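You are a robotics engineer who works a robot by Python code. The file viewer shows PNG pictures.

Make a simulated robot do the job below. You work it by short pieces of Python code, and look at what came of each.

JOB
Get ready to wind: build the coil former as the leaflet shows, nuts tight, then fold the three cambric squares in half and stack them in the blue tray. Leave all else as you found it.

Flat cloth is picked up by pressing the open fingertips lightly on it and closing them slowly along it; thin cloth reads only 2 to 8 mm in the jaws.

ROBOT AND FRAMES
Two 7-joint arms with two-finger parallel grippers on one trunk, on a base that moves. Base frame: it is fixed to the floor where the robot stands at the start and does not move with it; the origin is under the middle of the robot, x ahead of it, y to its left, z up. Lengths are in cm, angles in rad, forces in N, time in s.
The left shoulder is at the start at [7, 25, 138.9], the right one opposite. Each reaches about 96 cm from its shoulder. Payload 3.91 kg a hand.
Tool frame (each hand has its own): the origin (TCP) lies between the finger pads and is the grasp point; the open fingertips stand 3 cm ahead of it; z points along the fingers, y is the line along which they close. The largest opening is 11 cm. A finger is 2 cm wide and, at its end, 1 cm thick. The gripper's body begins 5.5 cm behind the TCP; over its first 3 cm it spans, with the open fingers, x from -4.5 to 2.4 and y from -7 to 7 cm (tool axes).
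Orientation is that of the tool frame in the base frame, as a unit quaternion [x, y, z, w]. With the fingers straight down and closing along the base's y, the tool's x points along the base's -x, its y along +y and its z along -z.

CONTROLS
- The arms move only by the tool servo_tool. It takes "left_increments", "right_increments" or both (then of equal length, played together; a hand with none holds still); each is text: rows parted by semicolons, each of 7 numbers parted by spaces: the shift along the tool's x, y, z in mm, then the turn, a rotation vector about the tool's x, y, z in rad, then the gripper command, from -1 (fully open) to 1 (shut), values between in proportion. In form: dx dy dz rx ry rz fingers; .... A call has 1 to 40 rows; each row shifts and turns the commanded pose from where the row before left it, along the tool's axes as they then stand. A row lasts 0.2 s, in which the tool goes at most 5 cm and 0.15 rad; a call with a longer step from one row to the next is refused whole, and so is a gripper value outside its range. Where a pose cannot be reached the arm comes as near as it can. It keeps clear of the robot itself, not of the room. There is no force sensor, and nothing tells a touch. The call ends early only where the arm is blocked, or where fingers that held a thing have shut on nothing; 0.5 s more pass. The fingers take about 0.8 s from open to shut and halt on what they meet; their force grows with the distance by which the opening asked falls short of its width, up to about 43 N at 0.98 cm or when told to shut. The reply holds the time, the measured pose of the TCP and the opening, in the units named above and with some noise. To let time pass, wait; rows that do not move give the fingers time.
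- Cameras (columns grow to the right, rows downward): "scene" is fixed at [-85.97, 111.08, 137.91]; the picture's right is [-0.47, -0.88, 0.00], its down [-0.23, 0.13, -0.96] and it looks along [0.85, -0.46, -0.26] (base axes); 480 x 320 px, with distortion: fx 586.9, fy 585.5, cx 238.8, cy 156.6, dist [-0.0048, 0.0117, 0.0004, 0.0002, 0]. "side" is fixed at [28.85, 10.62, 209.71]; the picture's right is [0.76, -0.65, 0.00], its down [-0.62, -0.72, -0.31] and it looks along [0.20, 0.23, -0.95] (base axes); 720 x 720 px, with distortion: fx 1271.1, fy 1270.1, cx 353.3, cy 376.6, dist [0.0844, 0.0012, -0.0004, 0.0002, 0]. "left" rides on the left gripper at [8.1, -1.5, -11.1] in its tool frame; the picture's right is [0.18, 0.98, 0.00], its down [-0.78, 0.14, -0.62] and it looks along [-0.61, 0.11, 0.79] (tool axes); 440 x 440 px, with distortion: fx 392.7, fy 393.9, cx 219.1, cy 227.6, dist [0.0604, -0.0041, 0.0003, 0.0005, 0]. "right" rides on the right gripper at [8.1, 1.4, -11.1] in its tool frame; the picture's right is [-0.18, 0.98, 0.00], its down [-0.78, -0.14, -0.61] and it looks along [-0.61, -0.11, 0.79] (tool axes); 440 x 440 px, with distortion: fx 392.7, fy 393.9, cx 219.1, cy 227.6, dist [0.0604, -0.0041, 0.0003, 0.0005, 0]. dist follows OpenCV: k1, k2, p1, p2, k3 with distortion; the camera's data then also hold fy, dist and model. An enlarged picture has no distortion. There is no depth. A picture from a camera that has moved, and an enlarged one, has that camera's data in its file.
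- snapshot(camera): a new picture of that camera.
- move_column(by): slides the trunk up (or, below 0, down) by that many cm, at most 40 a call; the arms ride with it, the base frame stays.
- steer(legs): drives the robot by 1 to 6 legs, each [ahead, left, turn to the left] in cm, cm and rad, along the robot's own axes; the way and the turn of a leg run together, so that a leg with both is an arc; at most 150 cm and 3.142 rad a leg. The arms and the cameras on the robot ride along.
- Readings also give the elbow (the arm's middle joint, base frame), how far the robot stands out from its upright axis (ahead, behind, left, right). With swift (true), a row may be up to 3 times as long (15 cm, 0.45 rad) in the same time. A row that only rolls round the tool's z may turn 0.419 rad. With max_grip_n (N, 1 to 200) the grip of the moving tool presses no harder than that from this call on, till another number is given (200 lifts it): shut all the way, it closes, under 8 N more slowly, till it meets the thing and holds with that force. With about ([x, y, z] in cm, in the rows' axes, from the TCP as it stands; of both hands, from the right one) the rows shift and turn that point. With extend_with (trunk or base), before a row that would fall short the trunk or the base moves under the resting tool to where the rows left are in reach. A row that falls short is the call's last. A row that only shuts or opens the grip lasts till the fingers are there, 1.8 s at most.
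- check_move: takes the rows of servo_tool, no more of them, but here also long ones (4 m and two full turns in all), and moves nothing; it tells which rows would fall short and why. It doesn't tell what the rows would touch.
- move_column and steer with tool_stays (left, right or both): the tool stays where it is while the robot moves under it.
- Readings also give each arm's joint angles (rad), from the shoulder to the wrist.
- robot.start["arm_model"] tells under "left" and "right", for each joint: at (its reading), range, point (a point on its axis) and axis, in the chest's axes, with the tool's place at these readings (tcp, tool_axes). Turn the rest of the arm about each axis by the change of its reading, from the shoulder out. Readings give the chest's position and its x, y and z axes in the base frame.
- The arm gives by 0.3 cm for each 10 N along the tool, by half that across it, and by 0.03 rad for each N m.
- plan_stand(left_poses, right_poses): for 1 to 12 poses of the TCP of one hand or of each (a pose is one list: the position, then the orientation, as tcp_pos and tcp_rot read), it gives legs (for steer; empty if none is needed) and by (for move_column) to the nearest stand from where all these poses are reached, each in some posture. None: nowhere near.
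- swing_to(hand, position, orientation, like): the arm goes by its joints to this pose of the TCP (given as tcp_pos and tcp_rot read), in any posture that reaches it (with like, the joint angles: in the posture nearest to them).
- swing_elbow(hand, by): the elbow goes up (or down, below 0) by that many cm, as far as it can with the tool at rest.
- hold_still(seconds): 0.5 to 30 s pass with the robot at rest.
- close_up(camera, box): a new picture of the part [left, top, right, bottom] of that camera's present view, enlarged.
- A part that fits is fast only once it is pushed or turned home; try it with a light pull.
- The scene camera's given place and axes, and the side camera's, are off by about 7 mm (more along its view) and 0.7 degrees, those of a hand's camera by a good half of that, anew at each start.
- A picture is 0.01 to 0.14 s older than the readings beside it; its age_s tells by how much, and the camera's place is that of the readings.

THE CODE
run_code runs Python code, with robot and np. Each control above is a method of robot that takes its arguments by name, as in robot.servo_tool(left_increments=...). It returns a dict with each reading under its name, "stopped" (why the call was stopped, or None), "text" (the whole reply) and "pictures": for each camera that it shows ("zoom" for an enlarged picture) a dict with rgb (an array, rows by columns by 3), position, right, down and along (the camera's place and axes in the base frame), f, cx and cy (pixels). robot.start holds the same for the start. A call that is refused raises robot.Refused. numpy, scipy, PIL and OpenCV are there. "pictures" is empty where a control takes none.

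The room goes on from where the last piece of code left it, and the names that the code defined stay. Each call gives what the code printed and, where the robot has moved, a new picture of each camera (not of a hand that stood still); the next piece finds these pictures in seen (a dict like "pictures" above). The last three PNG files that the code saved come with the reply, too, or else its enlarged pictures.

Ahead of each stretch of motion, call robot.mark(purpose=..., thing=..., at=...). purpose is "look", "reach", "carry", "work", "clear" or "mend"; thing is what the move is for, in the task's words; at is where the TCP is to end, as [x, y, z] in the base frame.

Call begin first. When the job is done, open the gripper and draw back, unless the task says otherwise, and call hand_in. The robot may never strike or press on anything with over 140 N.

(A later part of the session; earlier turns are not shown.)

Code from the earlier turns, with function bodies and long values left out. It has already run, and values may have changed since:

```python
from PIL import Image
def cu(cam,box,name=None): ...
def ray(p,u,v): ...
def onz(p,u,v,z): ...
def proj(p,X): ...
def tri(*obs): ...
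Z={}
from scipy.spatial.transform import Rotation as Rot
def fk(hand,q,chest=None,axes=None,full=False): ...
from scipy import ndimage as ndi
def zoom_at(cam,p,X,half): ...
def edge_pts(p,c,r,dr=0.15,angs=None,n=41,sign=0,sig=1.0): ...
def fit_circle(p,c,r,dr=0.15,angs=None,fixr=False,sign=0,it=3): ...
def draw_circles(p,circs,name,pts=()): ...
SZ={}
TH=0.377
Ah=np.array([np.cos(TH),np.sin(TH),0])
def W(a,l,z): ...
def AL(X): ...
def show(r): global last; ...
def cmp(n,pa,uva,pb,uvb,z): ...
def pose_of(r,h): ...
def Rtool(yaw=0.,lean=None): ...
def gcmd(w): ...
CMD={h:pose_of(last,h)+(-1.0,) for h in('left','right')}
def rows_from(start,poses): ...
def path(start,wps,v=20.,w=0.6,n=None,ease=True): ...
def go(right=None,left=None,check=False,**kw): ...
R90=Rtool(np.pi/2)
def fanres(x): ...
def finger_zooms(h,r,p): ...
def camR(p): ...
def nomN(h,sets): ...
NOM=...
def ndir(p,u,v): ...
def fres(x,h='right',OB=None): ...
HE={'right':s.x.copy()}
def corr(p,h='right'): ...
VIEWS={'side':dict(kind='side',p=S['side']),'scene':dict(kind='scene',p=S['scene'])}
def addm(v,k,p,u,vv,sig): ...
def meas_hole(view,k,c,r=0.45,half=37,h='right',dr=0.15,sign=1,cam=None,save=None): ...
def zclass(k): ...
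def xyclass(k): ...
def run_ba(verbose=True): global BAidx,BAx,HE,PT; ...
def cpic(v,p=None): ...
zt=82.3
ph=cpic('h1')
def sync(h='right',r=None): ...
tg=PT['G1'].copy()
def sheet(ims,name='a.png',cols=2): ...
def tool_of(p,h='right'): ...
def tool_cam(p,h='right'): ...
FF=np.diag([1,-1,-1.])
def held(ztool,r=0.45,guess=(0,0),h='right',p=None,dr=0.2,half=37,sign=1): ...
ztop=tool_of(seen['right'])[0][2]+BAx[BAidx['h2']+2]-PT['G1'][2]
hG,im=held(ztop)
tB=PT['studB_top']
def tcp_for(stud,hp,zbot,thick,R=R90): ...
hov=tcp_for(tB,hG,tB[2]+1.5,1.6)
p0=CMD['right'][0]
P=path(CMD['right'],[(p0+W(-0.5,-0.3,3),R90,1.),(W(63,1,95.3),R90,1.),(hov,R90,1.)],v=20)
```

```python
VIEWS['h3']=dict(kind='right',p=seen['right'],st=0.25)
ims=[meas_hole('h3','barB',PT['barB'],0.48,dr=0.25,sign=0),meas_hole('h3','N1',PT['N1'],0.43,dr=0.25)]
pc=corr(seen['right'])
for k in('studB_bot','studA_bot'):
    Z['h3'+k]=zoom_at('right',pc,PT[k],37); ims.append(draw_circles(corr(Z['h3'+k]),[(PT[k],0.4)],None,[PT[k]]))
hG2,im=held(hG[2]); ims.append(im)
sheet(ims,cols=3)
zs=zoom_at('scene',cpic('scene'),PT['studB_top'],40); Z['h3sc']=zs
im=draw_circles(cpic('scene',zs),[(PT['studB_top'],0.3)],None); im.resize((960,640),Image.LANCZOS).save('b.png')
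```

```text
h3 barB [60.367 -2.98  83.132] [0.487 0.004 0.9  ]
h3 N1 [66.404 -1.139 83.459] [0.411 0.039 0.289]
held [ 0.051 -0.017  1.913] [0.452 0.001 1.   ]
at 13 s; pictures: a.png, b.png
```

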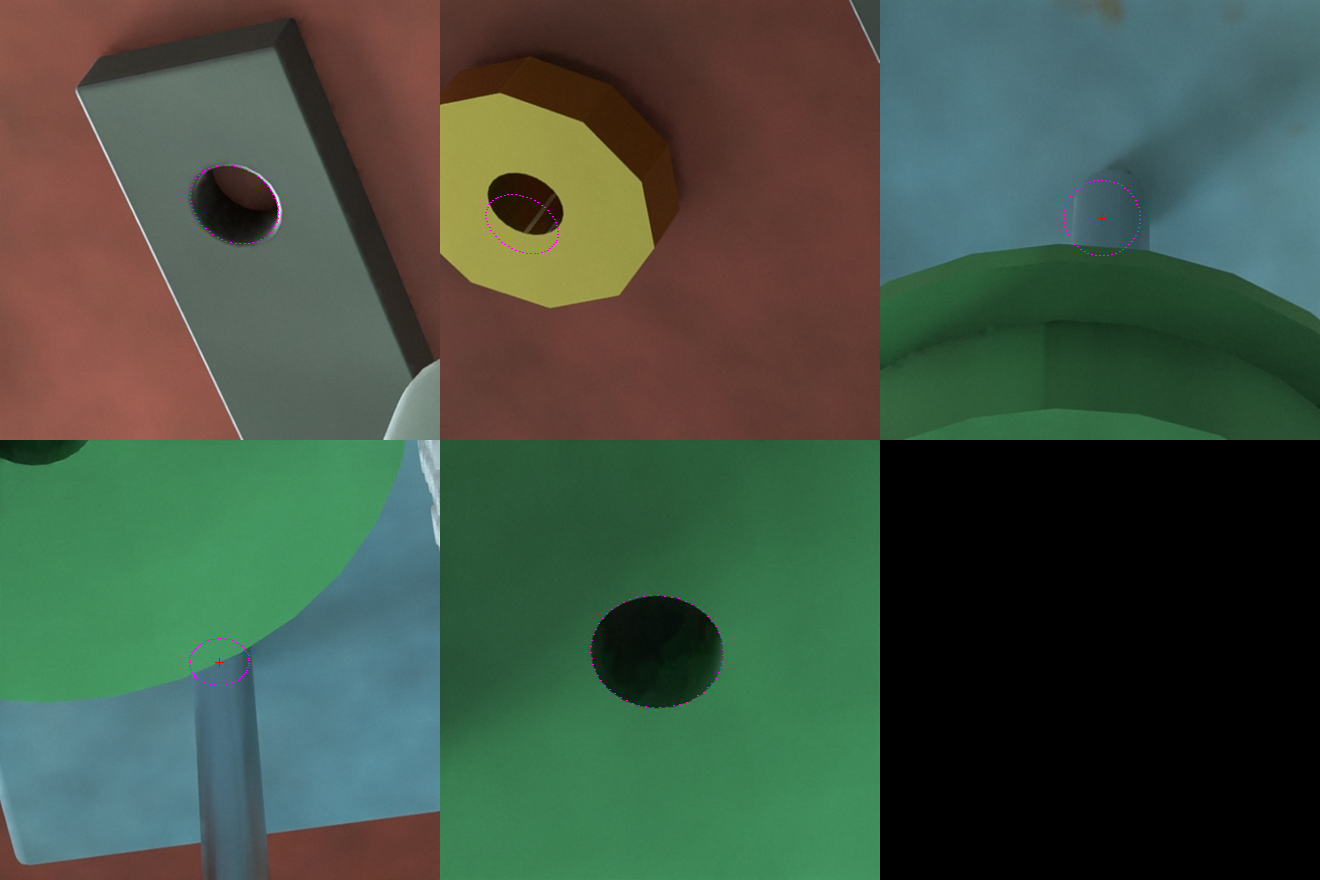

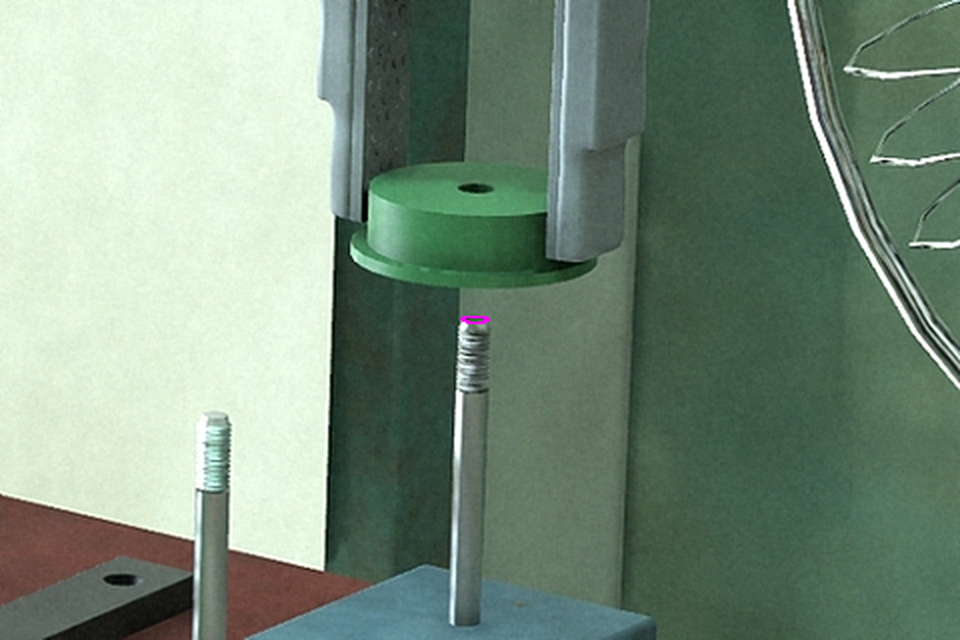

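```python
ims=[meas_hole('h3','N1',PT['N1']+W(-0.2,-0.3,0),0.43,dr=0.2)]
zp=corr(Z['h3studB_bot'])
angs=TH+np.linspace(np.pi*1.0,np.pi*2.0,40)
c=onz(zp,231,206,PT['studB_bot'][2]); f=fit_circle(zp,c,0.4,0.06,angs=angs,fixr=True); print(AL(f[0]),f[1:]); ims.append(draw_circles(zp,[f[:2]],None))
addm('h3','studB_bot',zp,*proj(zp,f[0])[0],0.0008)
ims.append(meas_hole('h3','barA',PT['barA']+W(-0.2,-0.2,0),0.48,dr=0.2,sign=0))
ims.append(meas_hole('h3','S2',PT['S2']+W(-0.2,-0.2,0),0.44,dr=0.2))
sheet(ims)
addm('side','studB_bot',SZ['studB_top'],*proj(SZ['studB_top'],onz(Z['sd1'],558,447,83.4))[0],0.001)
run_ba()
def true_tool(v):
    t,Rc=VIEWS[v]['cam']; x=HE['right']; Rt=Rc@(NOM['right'][1]@Rot.from_rotvec(x[3:6]).as_matrix()).T
    return t-Rt@(NOM['right'][0]+x[:3]),Rt
hG,_=held(hG[2])
pt,Rt=true_tool('h3'); X=pt+Rt@(hG+[0,0,1.6]); print('disc bottom centre',AL(X),'stud',AL(PT['studB_top']),'tilt',AL(Rt[:,2]))
sc=cpic('scene',Z['h3sc']); print(proj(sc,pt+Rt@hG)*2,proj(sc,PT['studB_top'])*2)
f=fit_circle(sc,pt+Rt@hG,0.45,0.15,sign=1); print(proj(sc,f[0])*2,f[1:])
```

```text
h3 N1 [66.227 -1.396 83.459] [0.427 0.001 1.   ]
[51.445 -4.848 83.445] (0.4, 0.00542925710067213, 0.7)
h3 barA [60.127  7.921 83.132] [0.487 0.012 0.533]
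h3 S2 [64.667  5.351 83.061] [0.442 0.005 0.611]
HE [ 0.341  0.532 -0.591  0.005  0.005  0.006  0.079  0.991] cost 13.23974525017457 69
side [-0.113  0.449 -0.375] [ 3.208 -5.89   3.92 ]
scene [ 0.095  0.572 -0.549] [-2.71   0.319 -5.616]
r0 [ 0.034 -0.162 -0.016] [-0.192 -0.025 -0.152]
h1 [-0.006 -0.034  0.012] [0.185 2.198 0.349]
h2 [-0.021 -0.008 -0.041] [-0.118  0.901 -1.037]
h3 [0.071 0.063 0.18 ] [-0.867 -0.676  3.293]
G1 [76.731 10.173 83.898]; G2 [85.029 11.224 83.898]; N1 [66.451 -1.193 83.4  ]; N2 [70.645 -7.052 83.4  ]; S1 [66.796  9.702 83.021]; S2 [64.819  5.573 83.021]; W1 [76.581 -3.526 83.898]; W2 [84.756 -3.074 83.898]; Y1 [76.521  2.948 83.898]; Y2 [84.849  3.615 83.898]; barA [60.229  8.153 83.064]; barB [60.551 -2.812 83.064]; bolt1 [54.044  0.736 83.48 ]; bolt2 [49.058  0.735 83.48 ]; studA_bot [51.533  6.229 83.391]; studA_top [51.533  6.229 91.121]; studB_bot [51.533 -4.741 83.391]; studB_top [51.533 -4.741 91.121]; 
held [ 0.048 -0.019  1.913] [0.452 0.001 1.   ]
disc bottom centre [51.653 -4.835 92.799] stud [51.533 -4.741 91.121] tilt [ 0.004  0.003 -1.   ]
[[476.567 187.89 ]] [[473.814 319.337]]
[[474.493 187.912]] (np.float64(0.40936401663784994), 0.021392720813732585, 0.4888888888888889)
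at 13 s; pictures: a.png
```

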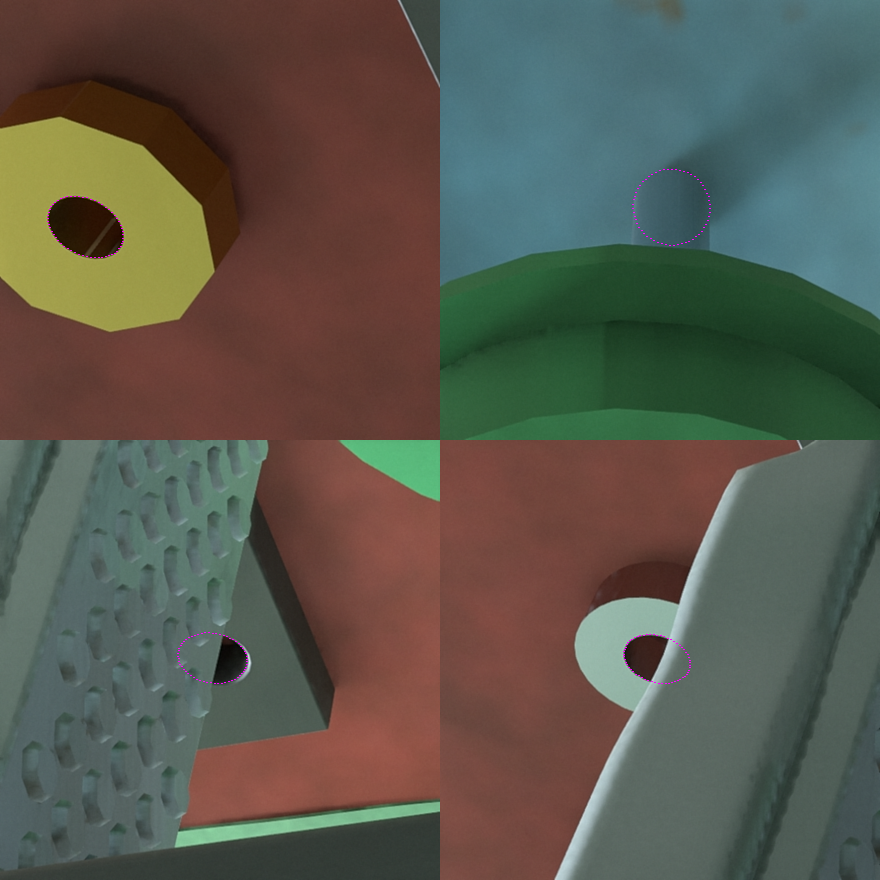

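```python
d=PT['studB_top']+[0,0,0.25]-X; print(AL(d))
p0=CMD['right'][0]; m0=tool_of(seen['right'])[0]
robot.mark(purpose='carry',thing='green disc',at=list(p0+d))
r=go(right=path(CMD['right'],[(p0+d,R90,1.)],n=3))
print('moved',AL(tool_of(seen['right'])[0]-m0))
VIEWS['h4']=dict(kind='right',p=seen['right'],st=0.25)
def guess(view,k,ref):
    """where point k should appear, carrying over the pose error of view ref"""
    return PT[k]-BAx[BAidx[ref]:BAidx[ref]+3]
ims=[meas_hole('h4','barB',guess('h4','barB','h3'),0.48,dr=0.25,sign=0),meas_hole('h4','N1',guess('h4','N1','h3'),0.43,dr=0.2)]
pc=corr(seen['right']); Z['t']=zoom_at('right',pc,PT['studB_bot'],37); ims.append(draw_circles(corr(Z['t']),[(guess('h4','studB_bot','h3'),0.4)],None))
sheet(ims,cols=3)
zs=zoom_at('scene',cpic('scene'),PT['studB_top'],40); Image.fromarray(zs['rgb']).resize((960,640),Image.LANCZOS).save('b.png')
```

```text
[-0.12   0.094 -1.428]
t 14.1 stopped None
left AL [ 62.946  87.158 100.27 ] [26.44, 104.21, 100.27] [-0.183, 0.983, 0.001, 0.001] grip 10.99 q [0.061, 0.885, -0.059, 1.852, 0.906, -1.759, 0.257] elbowAL [ 26.93  95.18 113.62]
right AL [51.388 -4.73  94.68 ] [49.52, 14.52, 94.68] [0.828, -0.561, -0.001, -0.001] grip 5.14 q [0.602, 1.442, -1.306, 2.086, 1.08, -1.038, -0.817] elbowAL [ 27.038 -25.128 133.31 ]
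base [0.51, 42.38, 0.371] chest [0.69, 42.59, 138.79]
right err AL [-0.039 -0.122 -0.084] rot [ 0.003 -0.001  0.003]
moved [0. 0. 0.]
h4 barB [60.524 -2.826 82.883] [0.445 0.037 0.322]
h4 N1 [66.395 -1.268 83.22 ] [0.432 0.045 0.311]
at 14 s; pictures: scene, right, side, a.png, b.png
```

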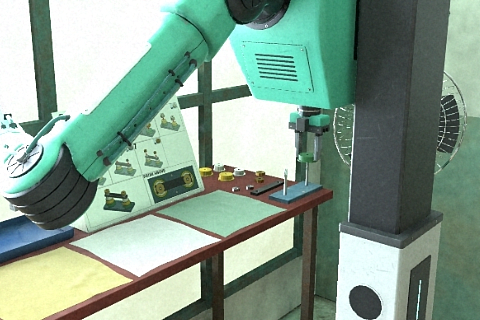

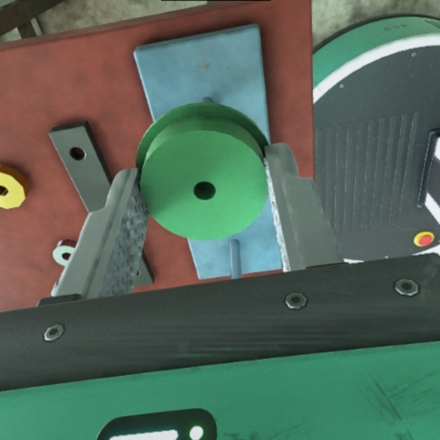

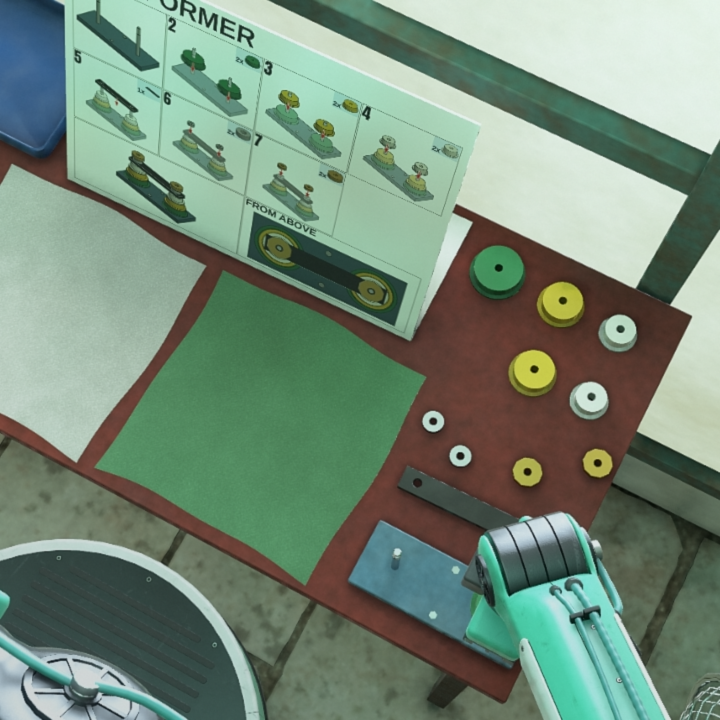

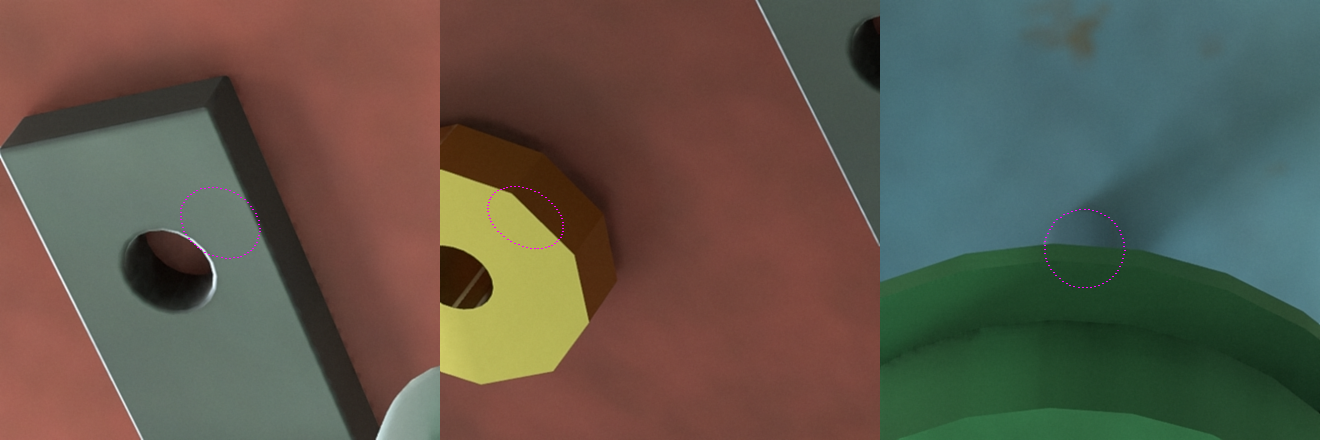

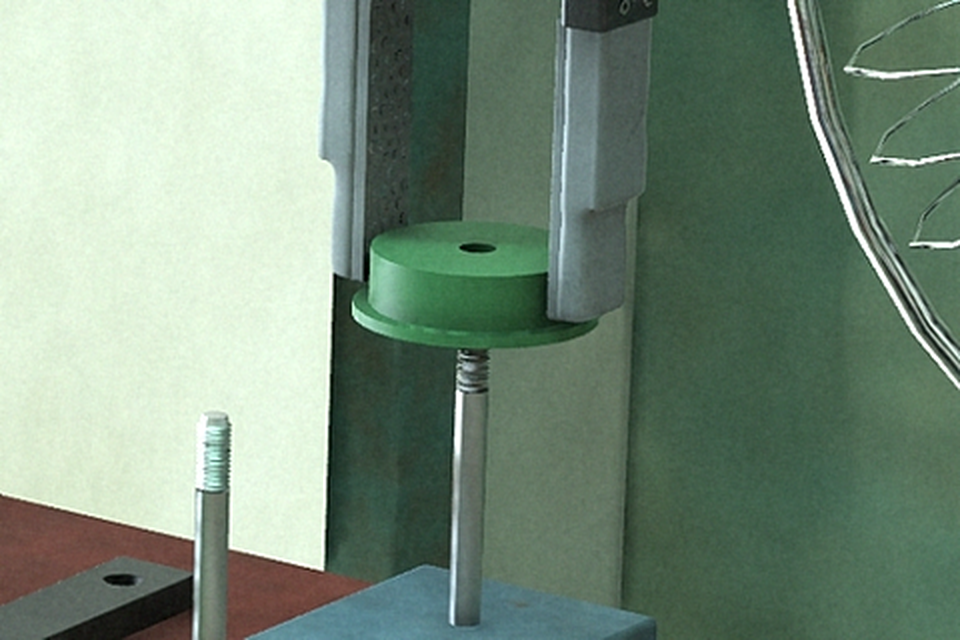

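```python
cur=dict(seen)
_show=show
def show(r):
    cur.update({k:v for k,v in r.get('pictures',{}).items() if k!='zoom'}); return _show(r)
def coarse(p,c,r,rng=0.5,sign=1,angs=None):
    img=ndi.gaussian_filter(p['rgb'].astype(float),(2,2,0))
    if angs is None: angs=np.linspace(0,2*np.pi,32,endpoint=False)
    u=np.stack([np.cos(angs),np.sin(angs),0*angs],1); g=np.arange(-rng,rng+1e-6,0.03)
    C=np.array([[c[0]+i,c[1]+j,c[2]] for i in g for j in g])
    def samp(rr):
        uv=proj(p,(C[:,None]+rr*u[None]).reshape(-1,3))
        return np.stack([ndi.map_coordinates(img[...,k],[uv[:,1],uv[:,0]],order=1,mode='nearest') for k in range(3)],1).reshape(len(C),len(angs),3)
    d=samp(r+0.05)-samp(r-0.05)
    m=np.linalg.norm(d,axis=2) if sign==0 else sign*d.sum(2)
    sc=(np.sign(m)*np.sqrt(np.abs(m))).mean(1); return C[np.argmax(sc)]
def meas_hole(view,k,c=None,r=0.45,half=37,h='right',sign=1,rng=0.5,angs=None,fixr=False,sig=0.0005,minq=0.6):
    if c is None: c=PT[k]
    pc=corr(VIEWS[view]['p'],h); u,v=proj(pc,c)[0]
    if not(0<u<440 and 0<v<300): print(k,'out of view'); return Image.new('RGB',(440,440))
    zp=zoom_at(h,pc,c,half)
    assert np.linalg.norm(np.array(zp['position'])-VIEWS[view]['p']['position'])<0.2
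    for a in('position','right','down','along'): zp[a]=pc[a]
    try:
        c=coarse(zp,c,r,rng,sign,angs); f=fit_circle(zp,c,r,0.08,angs=angs,sign=sign,fixr=fixr)
    except Exception as e:
        print(k,'failed',e); return Image.fromarray(zp['rgb'])
    ok=f[3]>minq and abs(f[1]/r-1)<0.05
    print(view,k,AL(f[0]),np.round(f[1:],3),'' if ok else 'REJECTED')
    if ok: addm(view,k,zp,*proj(zp,f[0])[0],sig)
    return draw_circles(zp,[f[:2]],None)
VIEWS['h4']=dict(kind='right',p=cur['right'],st=0.25)
ims=[meas_hole('h4','barB',r=0.485,sign=0),meas_hole('h4','N1',r=0.43),meas_hole('h4','S2',r=0.44,fixr=True),meas_hole('h4','studB_bot',r=0.4,sign=0,fixr=True,rng=0.2,angs=TH+np.linspace(1.15*np.pi,1.85*np.pi,30),sig=0.001)]
sheet(ims)
run_ba()
hG,_=held(hG[2],p=cur['right'])
pt,Rt=true_tool('h4'); X=pt+Rt@(hG+[0,0,1.6]); print('disc bottom centre',AL(X),'stud',AL(PT['studB_top']),'tilt',AL(Rt[:,2]))
sc=cpic('scene',zs); print(proj(sc,pt+Rt@hG)*2,proj(sc,PT['studB_top'])*2)
f=fit_circle(sc,pt+Rt@hG,2.6,0.3,sign=0); print(proj(sc,f[0])*2,f[1:])
```

```text
h4 barB [60.408 -2.974 83.064] [0.488 0.005 0.9  ] 
h4 N1 [66.275 -1.388 83.4  ] [0.427 0.001 1.   ] 
h4 S2 [64.687  5.348 83.021] [0.44  0.004 0.656] 
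h4 studB_bot [51.832 -4.6   83.391] [0.4   0.025 0.467] REJECTED
HE [ 0.34   0.527 -0.593  0.005  0.005  0.006  0.079  0.991] cost 13.764394746923188 75
side [-0.152  0.458 -0.363] [ 3.216 -5.998  3.44 ]
scene [ 0.1    0.637 -0.552] [-2.57   0.228 -6.   ]
r0 [ 0.012 -0.172 -0.033] [-0.215  0.012 -0.143]
h1 [-0.011 -0.045 -0.007] [ 0.196  2.154 -0.346]
h2 [-0.026 -0.022 -0.057] [-0.171  1.188 -1.433]
h3 [0.051 0.056 0.163] [-0.584 -0.628  2.425]
h4 [0.055 0.071 0.118] [-0.253 -0.446  2.461]
G1 [76.727 10.165 83.872]; G2 [85.029 11.213 83.872]; N1 [66.439 -1.2   83.369]; N2 [70.632 -7.064 83.369]; S1 [66.788  9.698 82.994]; S2 [64.81   5.569 82.994]; W1 [76.571 -3.539 83.872]; W2 [84.749 -3.091 83.872]; Y1 [76.514  2.937 83.872]; Y2 [84.845  3.601 83.872]; barA [60.218  8.152 83.035]; barB [60.535 -2.816 83.035]; bolt1 [54.028  0.736 83.451]; bolt2 [49.04   0.737 83.451]; studA_bot [51.518  6.232 83.364]; studA_top [51.518  6.232 91.095]; studB_bot [51.513 -4.742 83.364]; studB_top [51.513 -4.742 91.095]; 
held [ 0.048 -0.019  1.913] [0.452 0.001 1.   ]
disc bottom centre [51.484 -4.709 91.29 ] stud [51.513 -4.742 91.095] tilt [ 0.002  0.003 -1.   ]
[[476.681 248.815]] [[473.82  319.311]]
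[[475.596 246.949]] (np.float64(2.570657158800414), 0.06467234270270827, 0.2777777777777778)
at 14 s; pictures: a.png
```

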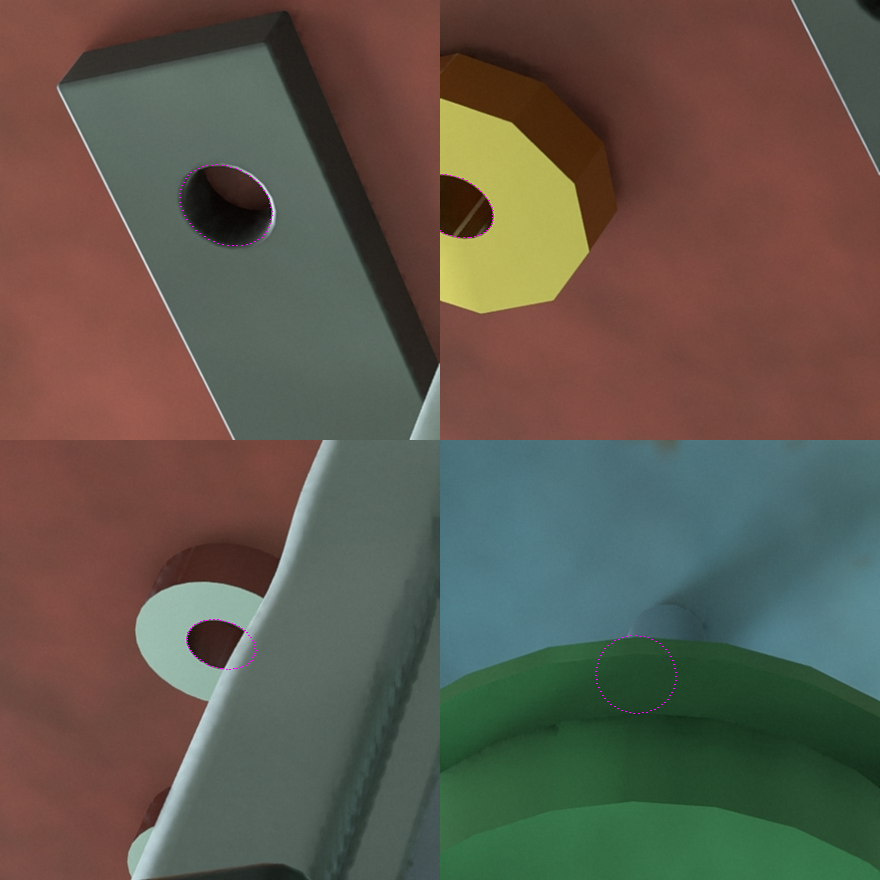

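```python
p0=CMD['right'][0]; d=PT['studB_top']-X; d[2]=0
seat=p0+d; seat[2]=p0[2]-(X[2]-PT['studB_bot'][2])+0.08
robot.mark(purpose='carry',thing='green disc',at=list(seat))
r=go(right=path(CMD['right'],[(p0+d+[0,0,-1.4],R90,1.)],n=4))
h2,im=held(hG[2],p=cur['right']); print(h2-hG)
ez=(pose_of(r,'right')[0]-CMD['right'][0])[2]
if np.linalg.norm(h2-hG)<0.08 and ez<0.12:
    r=go(right=path(CMD['right'],[(seat,R90,1.)],v=7))
    zs=zoom_at('scene',cpic('scene'),PT['studB_bot']+[0,0,3],40); Image.fromarray(zs['rgb']).resize((960,640),Image.LANCZOS).save('b.png')
sheet([im],cols=1)
```

```text
t 15.3 stopped None
left AL [ 62.956  87.155 100.27 ] [26.45, 104.21, 100.27] [-0.183, 0.983, 0.001, 0.001] grip 10.99 q [0.061, 0.885, -0.059, 1.852, 0.906, -1.759, 0.257] elbowAL [ 26.93  95.18 113.62]
right AL [51.466 -4.75  93.27 ] [49.6, 14.53, 93.27] [0.828, -0.561, -0.001, -0.001] grip 5.14 q [0.586, 1.419, -1.314, 2.058, 1.061, -1.019, -0.815] elbowAL [ 27.444 -24.945 132.49 ]
base [0.51, 42.38, 0.371] chest [0.69, 42.6, 138.79]
right err AL [ 0.01  -0.11  -0.094] rot [ 0.003 -0.001  0.003]
held [ 0.047 -0.02   1.913] [0.452 0.001 0.789]
[-0.001 -0.     0.   ]
t 16.9 stopped None
left AL [ 62.95   87.168 100.27 ] [26.44, 104.22, 100.27] [-0.183, 0.983, 0.001, 0.001] grip 10.99 q [0.061, 0.885, -0.059, 1.852, 0.906, -1.758, 0.257] elbowAL [ 26.93  95.18 113.62]
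right AL [51.419 -4.731 86.82 ] [49.55, 14.53, 86.82] [0.828, -0.561, -0.001, -0.002] grip 5.14 q [0.567, 1.316, -1.401, 1.923, 0.983, -0.927, -0.798] elbowAL [ 29.328 -23.991 128.9  ]
base [0.51, 42.38, 0.371] chest [0.7, 42.61, 138.81]
right err AL [-0.037 -0.091 -0.098] rot [ 0.004 -0.002  0.003]
at 17 s; pictures: scene, right, side, b.png, a.png
```

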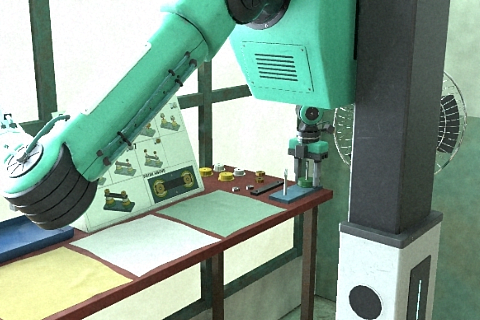

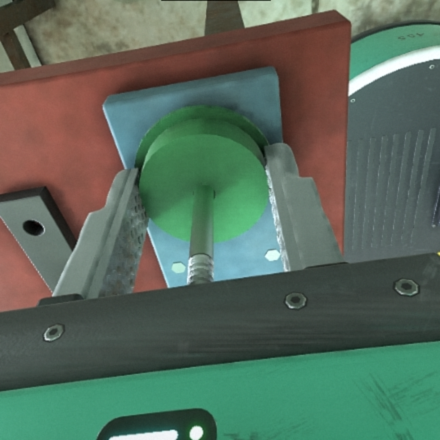

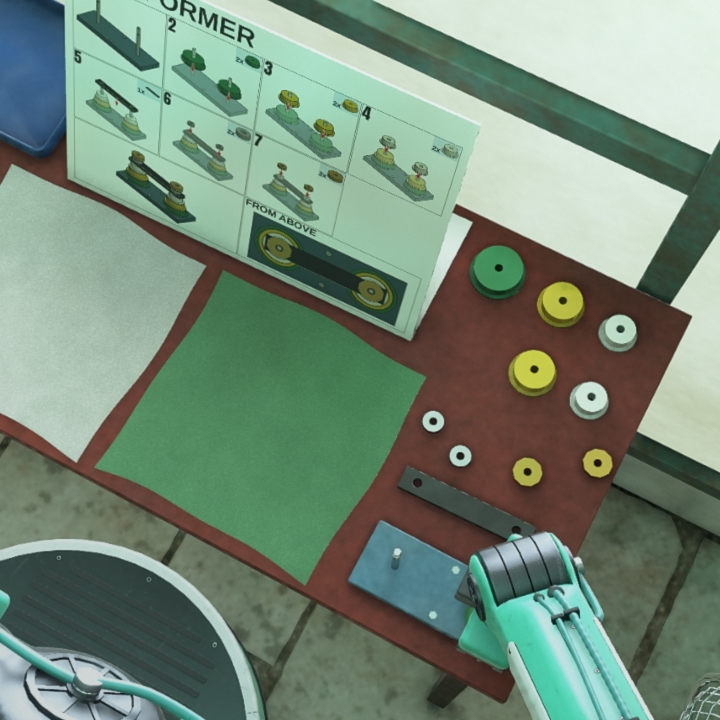

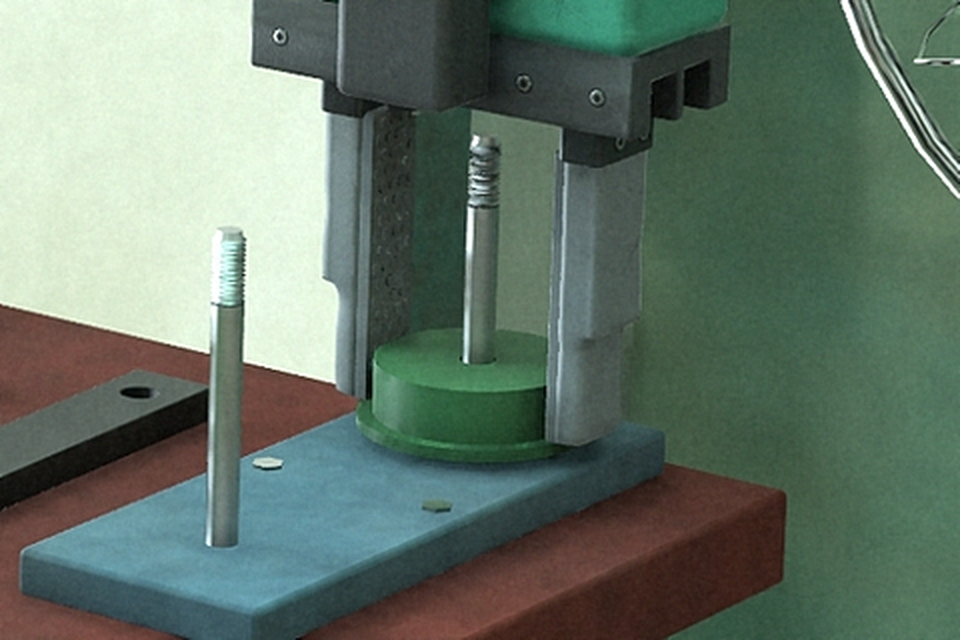

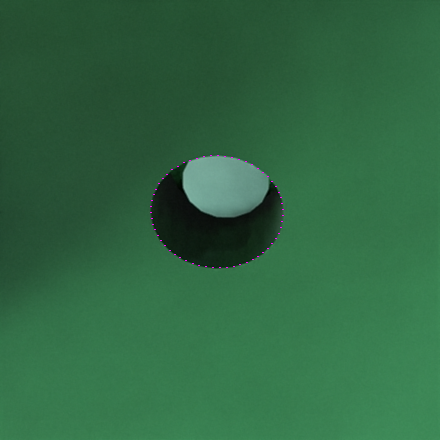

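```python
VIEWS['h5']=dict(kind='right',p=cur['right'],st=0.25)
ims=[meas_hole('h5','barB',r=0.485,sign=0),meas_hole('h5','bolt1',r=0.335,sign=-1),meas_hole('h5','bolt2',r=0.335,sign=-1)]
sheet(ims,cols=3); run_ba()
SEAT={'B':dict(told=pose_of(last,'right')[0],cmd=CMD['right'][0].copy(),h=R90@hG)}
zt=PT['G2'][2]-1.6
RG=Rtool(np.pi/2,0.15*Ah)
tg=PT['G2'].copy(); tg[2]=zt+1.1; tg=tg-RG[:,2]*2.5+W(0.03,0.1,0)
g=gcmd(6.6); p0=CMD['right'][0]
up=p0.copy(); up[2]=95.0
P=[(p0,R90,g)]+path((p0,R90,g),[(up-[0,0,1.5],R90,g),(up+W(4,2,1),R90,g),(tg+W(-3,-1.6,5.5),RG,g),(tg+W(0,-0.4,2.6),RG,g),(tg,RG,g)],v=20)
print(len(P),AL(tg)); go(right=P,check=True)
robot.mark(purpose='reach',thing='second green disc',at=list(tg))
r=go(right=P)
```

```text
Traceback (most recent call last):
  File "code25", line 2, in <module>
    ims=[meas_hole('h5','barB',r=0.485,sign=0),meas_hole('h5','bolt1',r=0.335,sign=-1),meas_hole('h5','bolt2',r=0.335,sign=-1)]
         ~~~~~~~~~^^^^^^^^^^^^^^^^^^^^^^^^^^^^
  File "code23", line 21, in meas_hole
    assert np.linalg.norm(np.array(zp['position'])-VIEWS[view]['p']['position'])<0.2
           ^^^^^^^^^^^^^^^^^^^^^^^^^^^^^^^^^^^^^^^^^^^^^^^^^^^^^^^^^^^^^^^^^^^^^^^^^
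AssertionError
at 17 s; pictures: 092_zoom.png
```

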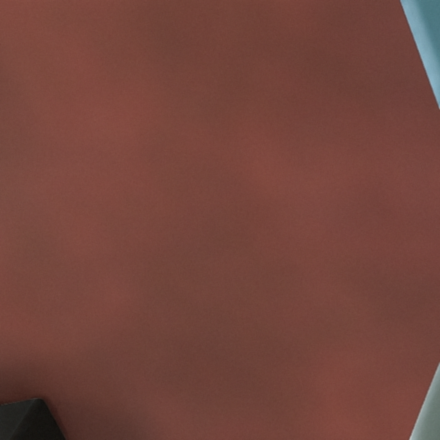

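```python
def snap(c='right'):
    cur[c]=robot.snapshot(camera=c)['pictures'][c]; return cur[c]
VIEWS['h5']=dict(kind='right',p=snap(),st=0.25)
ims=[meas_hole('h5','barB',r=0.485,sign=0),meas_hole('h5','bolt1',r=0.335,sign=-1),meas_hole('h5','bolt2',r=0.335,sign=-1)]
sheet(ims,cols=3); run_ba()
SEAT={'B':dict(told=pose_of(last,'right')[0],cmd=CMD['right'][0].copy(),h=R90@hG)}
zt=PT['G2'][2]-1.6
RG=Rtool(np.pi/2,0.15*Ah)
tg=PT['G2'].copy(); tg[2]=zt+1.1; tg=tg-RG[:,2]*2.5+W(0.03,0.1,0)
g=gcmd(6.6); p0=CMD['right'][0]
up=p0.copy(); up[2]=95.0
P=path((p0,R90,g),[(up-[0,0,0.5],R90,g),(up+W(4,2,1.2),R90,g),(tg+W(-3,-1.6,5.5),RG,g),(tg+W(0,-0.4,2.6),RG,g),(tg,RG,g)],v=20)
print(len(P),AL(tg)); c=go(right=P,check=True)
assert 'every row is in reach' in c['text']
robot.mark(purpose='clear',thing='green disc',at=list(p0))
r=go(right=[(p0,R90,g)])
robot.mark(purpose='reach',thing='second green disc',at=list(tg))
r=go(right=P)
```

```text
h5 barB [60.407 -2.99  83.035] [0.488 0.006 0.867] 
h5 bolt1 [53.973  0.554 83.451] [0.359 0.01  0.778] REJECTED
h5 bolt2 [49.025  0.564 83.451] [0.359 0.01  0.767] REJECTED
HE [ 0.34   0.528 -0.591  0.005  0.005  0.006  0.079  0.991] cost 13.925250394875244 77
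side [-0.173  0.448 -0.334] [ 3.204 -6.023  3.484]
scene [ 0.049  0.671 -0.561] [-2.543  0.134 -5.969]
r0 [-0.001 -0.184 -0.044] [-0.238  0.035 -0.143]
h1 [-0.013 -0.054 -0.019] [ 0.141  2.15  -0.352]
h2 [-0.027 -0.032 -0.07 ] [-0.19   1.243 -1.436]
h3 [0.04  0.04  0.152] [-0.598 -0.587  2.428]
h4 [0.044 0.054 0.108] [-0.273 -0.403  2.461]
h5 [0.042 0.086 0.087] [ 0.124 -0.239  0.176]
G1 [76.727 10.16  83.852]; G2 [85.032 11.208 83.852]; N1 [66.435 -1.211 83.348]; N2 [70.63  -7.076 83.348]; S1 [66.783  9.692 82.973]; S2 [64.805  5.561 82.973]; W1 [76.571 -3.55  83.852]; W2 [84.753 -3.101 83.852]; Y1 [76.514  2.929 83.852]; Y2 [84.848  3.594 83.852]; barA [60.212  8.145 83.013]; barB [60.529 -2.828 83.013]; bolt1 [54.019  0.726 83.429]; bolt2 [49.03   0.727 83.429]; studA_bot [51.508  6.224 83.341]; studA_top [51.508  6.224 91.075]; studB_bot [51.503 -4.754 83.341]; studB_top [51.503 -4.754 91.075]; 
16 [85.062 10.935 85.824]
every row is in reach
t 17.4 stopped None
left AL [ 62.95   87.168 100.26 ] [26.44, 104.22, 100.26] [-0.183, 0.983, 0.001, 0.001] grip 10.99 q [0.061, 0.885, -0.059, 1.852, 0.906, -1.758, 0.257] elbowAL [ 26.93  95.18 113.62]
right AL [51.555 -4.742 86.86 ] [49.68, 14.57, 86.86] [0.828, -0.561, -0.001, -0.001] grip 6.61 q [0.569, 1.316, -1.4, 1.922, 0.986, -0.929, -0.799] elbowAL [ 29.377 -23.893 128.89 ]
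base [0.51, 42.38, 0.371] chest [0.7, 42.61, 138.81]
right err AL [ 0.099 -0.102 -0.058] rot [ 0.003 -0.001  0.003]
t 20.9 stopped None
left AL [ 62.935  87.238 100.23 ] [26.4, 104.28, 100.23] [-0.183, 0.983, 0.001, 0.001] grip 10.99 q [0.056, 0.887, -0.056, 1.855, 0.906, -1.758, 0.257] elbowAL [ 26.839  95.195 113.61 ]
right AL [85.118 10.922 85.81 ] [75.12, 41.49, 85.81] [0.826, -0.559, -0.064, -0.042] grip 6.61 q [0.934, 0.501, -1.248, 0.909, 1.285, -1.176, -1.243] elbowAL [ 52.087  -3.425 118.01 ]
base [0.51, 42.38, 0.371] chest [0.82, 42.76, 138.87]
right err AL [ 0.057 -0.013 -0.014] rot [0.003 0.002 0.004]
at 21 s; pictures: scene, right, side, a.png
```

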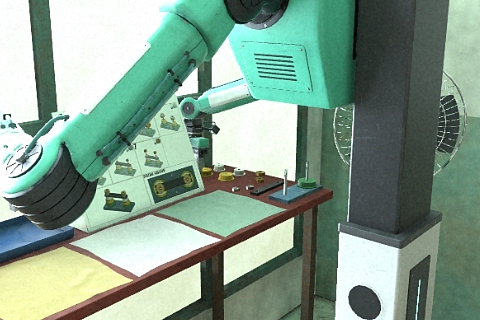

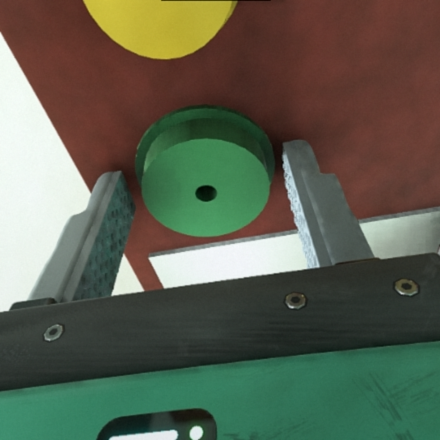

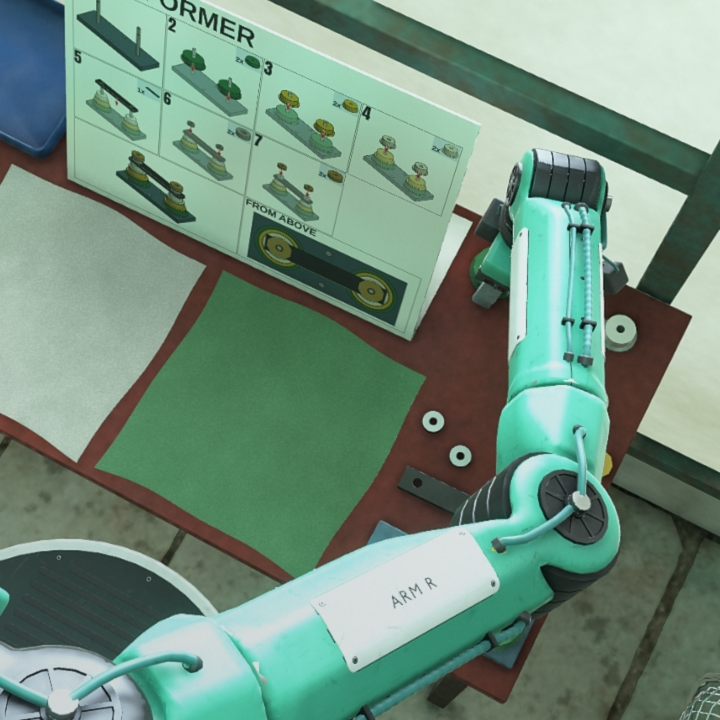

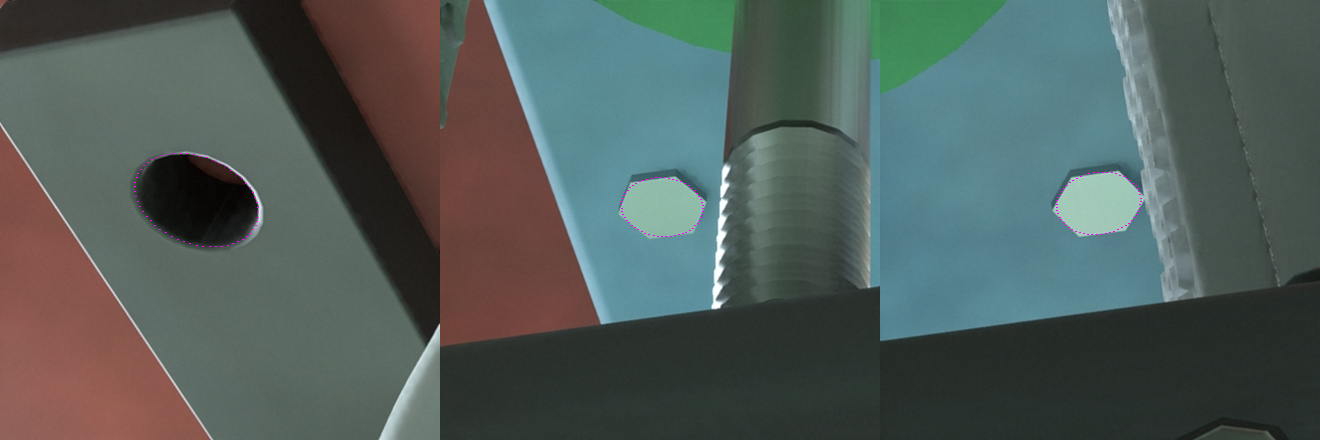

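```python
def wcam(p,Rn,h='right'):
    """picture in a frame at the true TCP with the world's axes, for nominal tool orientation Rn"""
    x=HE[h]; q=dict(p); q['position']=Rn@(NOM[h][0]+x[:3]); Rc=Rn@NOM[h][1]@Rot.from_rotvec(x[3:6]).as_matrix()
    q['right'],q['down'],q['along']=Rc.T; return q
def heldw(c,Rn,r=0.45,h='right',rng=0.35,sign=1,half=37,fresh=True):
    p=snap(h) if fresh else cur[h]
    zp=wcam(zoom_at(h,wcam(p,Rn,h),c,half),Rn,h)
    if rng>0: c=coarse(zp,c,r,rng,sign)
    f=fit_circle(zp,c,r,0.08,sign=sign)
    print('held AL',AL(f[0]),np.round(f[1:],3)); return f[0],draw_circles(zp,[f[:2]],None)
VIEWS['h6']=dict(kind='right',p=snap(),st=0.2)
ims=[meas_hole('h6','G2')]
zp=corr(robot.close_up(camera='right',box=[70,0,250,180])['pictures']['zoom'])
f=fit_circle(zp,PT['Y2'],2.097,0.25,fixr=True); print(AL(f[0]),f[1:]); ims.append(draw_circles(zp,[f[:2]],None))
run_ba(False); pt,Rt=true_tool('h6'); print('G2 rel TCP',AL(PT['G2']-pt),AL(BAx[BAidx['h6']:BAidx['h6']+3]))
rel=PT['G2']-pt
assert abs(AL(rel)[0])<0.3
robot.mark(purpose='reach',thing='second green disc',at=list(tg))
r=go(right=[(CMD['right'][0],RG,1.0)],max_grip_n=15)
hp,im=heldw(rel,RG); ims.append(im)
tA=PT['studA_top']; eB=BAx[BAidx['h4']:BAidx['h4']+3].copy()
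hov=tA+[0,0,1.6+0.5]-hp-eB+W(0.0,0.1,0.08)
p0=CMD['right'][0]
P=path(CMD['right'],[(p0+W(-0.5,-1.2,3.5),RG,1.),(W(74,7,93),RG,1.),(hov+W(5,0,1.3),RG,1.),(hov,RG,1.)],v=20)
robot.mark(purpose='carry',thing='second green disc',at=list(hov))
r=go(right=P); sheet(ims,cols=3)
```

```text
h6 G2 [85.105 11.39  83.852] [0.455 0.001 0.989] 
[84.932  3.734 83.852] (2.097, 0.0030257901779124907, 0.918918918918919)
G2 rel TCP [-0.024  0.363 -1.864] [-0.047 -0.08  -0.076]
t 22.8 stopped None
left AL [ 62.953  87.231 100.22 ] [26.42, 104.28, 100.22] [-0.183, 0.983, 0.001, 0.001] grip 10.99 q [0.056, 0.887, -0.056, 1.855, 0.906, -1.758, 0.257] elbowAL [ 26.839  95.195 113.61 ]
right AL [85.098 10.952 85.82 ] [75.09, 41.51, 85.82] [0.825, -0.559, -0.065, -0.042] grip 5.14 q [0.934, 0.501, -1.246, 0.909, 1.283, -1.178, -1.241] elbowAL [ 52.087  -3.425 118.01 ]
base [0.51, 42.38, 0.371] chest [0.83, 42.77, 138.87]
right err AL [ 0.036  0.017 -0.004] rot [0.005 0.003 0.003]
held AL [ 0.032  0.378 -1.864] [0.455 0.002 0.956]
t 25.8 stopped None
left AL [ 62.944  87.181 100.25 ] [26.43, 104.23, 100.25] [-0.183, 0.983, 0.001, 0.001] grip 10.99 q [0.061, 0.885, -0.059, 1.852, 0.906, -1.759, 0.257] elbowAL [ 26.923  95.162 113.51 ]
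right AL [51.447  5.798 94.96 ] [45.7, 24.33, 94.96] [0.825, -0.561, -0.063, -0.042] grip 5.14 q [0.592, 1.299, -1.279, 2.175, 1.066, -1.068, -0.663] elbowAL [ 30.157 -23.771 128.59 ]
base [0.51, 42.38, 0.371] chest [0.69, 42.62, 138.73]
right err AL [ 0.017 -0.095 -0.057] rot [ 0.001  0.001 -0.   ]
at 26 s; pictures: scene, right, side, a.png
```

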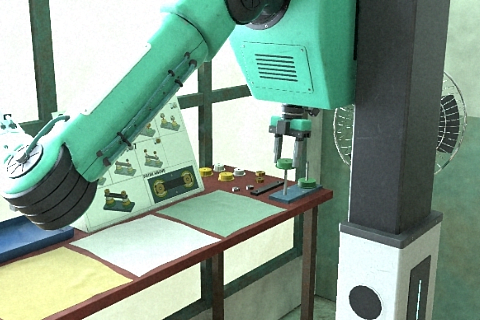

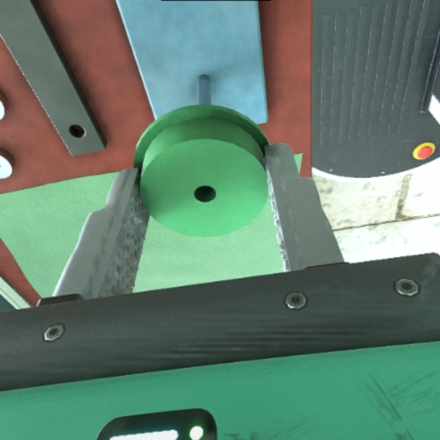

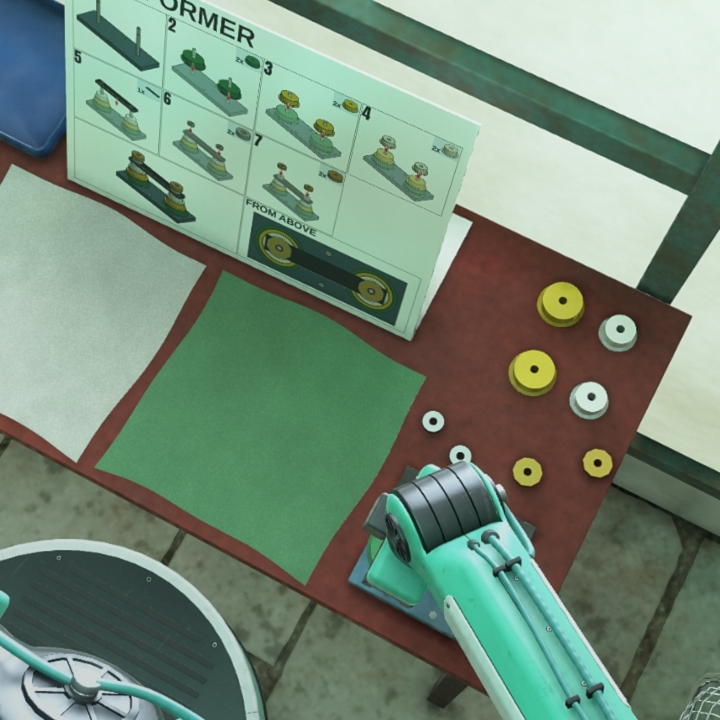

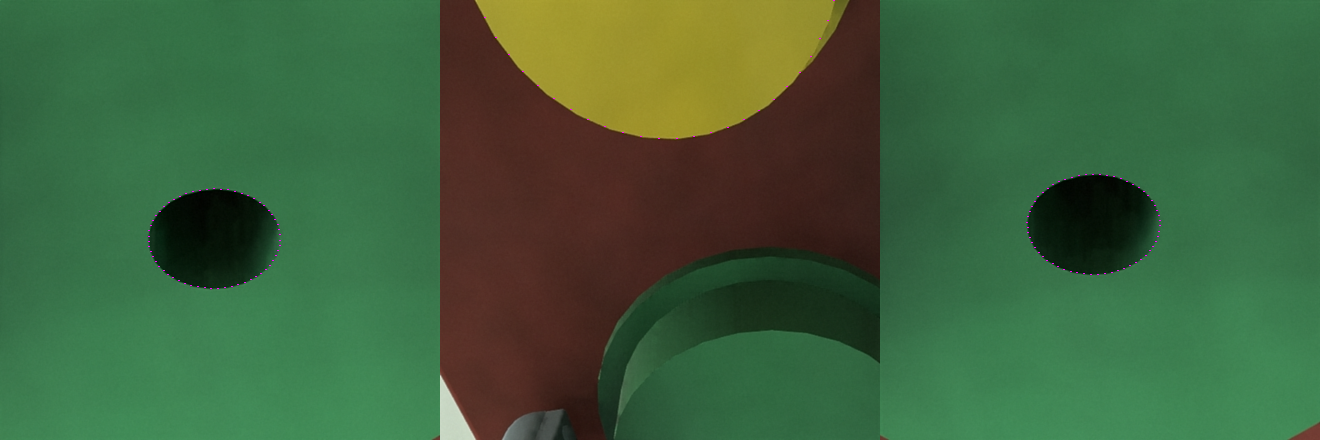

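```python
VIEWS['h7']=dict(kind='right',p=snap(),st=0.25)
back=TH+np.linspace(1.0*np.pi,2.0*np.pi,40)
ims=[meas_hole('h7','barA',r=0.485,sign=0),meas_hole('h7','studA_bot',r=0.4,sign=0,fixr=True,rng=0.3,angs=back,sig=0.0008,minq=0.5),meas_hole('h7','S1',r=0.44,fixr=True)]
run_ba()
hp,im=heldw(hp,RG,fresh=False,rng=0); ims.append(im)
def held_world(v,hp,Rn):
    pt,Rt=true_tool(v); return pt+Rt@Rn.T@hp
Xt=held_world('h7',hp,RG); print('hole top',AL(Xt),'stud',AL(PT['studA_top']))
zs=zoom_at('scene',cpic('scene'),PT['studA_top'],40); sc=cpic('scene',zs)
big=dict(sc); big['rgb']=np.array(Image.fromarray(zs['rgb']).resize((1440,960),Image.LANCZOS)); big['f']=sc['f']*3; big['cx']=sc['cx']*3+1; big['cy']=sc['cy']*3+1
draw_circles(big,[(Xt,0.45),(Xt,2.6),(PT['studA_top'],0.3),(PT['studA_bot'],0.4)],None).crop((400,200,1040,760)).save('b.png')
sheet(ims)
```

```text
h7 barA [60.007  8.067 83.029] [0.475 0.004 0.744] 
h7 studA_bot [51.409  6.18  83.357] [0.4   0.003 0.925] 
S1 out of view
HE [ 0.349  0.537 -0.595  0.004  0.005  0.005  0.081  0.992] cost 14.701753100423165 83
side [-0.169  0.472 -0.302] [ 3.173 -5.946  3.475]
scene [ 0.033  0.713 -0.596] [-2.522 -0.211 -6.043]
r0 [-0.006 -0.165 -0.043] [-0.216  0.039 -0.125]
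h1 [-0.008 -0.031 -0.026] [ 0.212  2.262 -0.386]
h2 [-0.021 -0.007 -0.077] [-0.18   1.447 -1.479]
h3 [0.04  0.057 0.135] [-0.573 -0.447  2.43 ]
h4 [0.041 0.069 0.093] [-0.272 -0.332  2.523]
h5 [0.031 0.094 0.084] [ 0.131 -0.222  0.199]
h6 [-0.052 -0.087 -0.083] [-0.076  0.038  0.008]
h7 [ 0.067 -0.049  0.215] [ 0.083 -1.099  0.303]
G1 [76.731 10.181 83.851]; G2 [85.039 11.231 83.851]; N1 [66.439 -1.192 83.34 ]; N2 [70.636 -7.059 83.34 ]; S1 [66.787  9.714 82.967]; S2 [64.809  5.582 82.967]; W1 [76.575 -3.531 83.851]; W2 [84.759 -3.083 83.851]; Y1 [76.518  2.949 83.851]; Y2 [84.854  3.614 83.851]; barA [60.214  8.167 82.999]; barB [60.533 -2.809 82.999]; bolt1 [54.021  0.746 83.416]; bolt2 [49.03   0.747 83.416]; studA_bot [51.511  6.246 83.331]; studA_top [51.511  6.246 91.062]; studB_bot [51.505 -4.736 83.331]; studB_top [51.505 -4.736 91.062]; 
held AL [ 0.029  0.378 -1.864] [0.455 0.002 1.   ]
hole top [51.519  6.153 93.296] stud [51.511  6.246 91.062]
at 26 s; pictures: b.png, a.png
```

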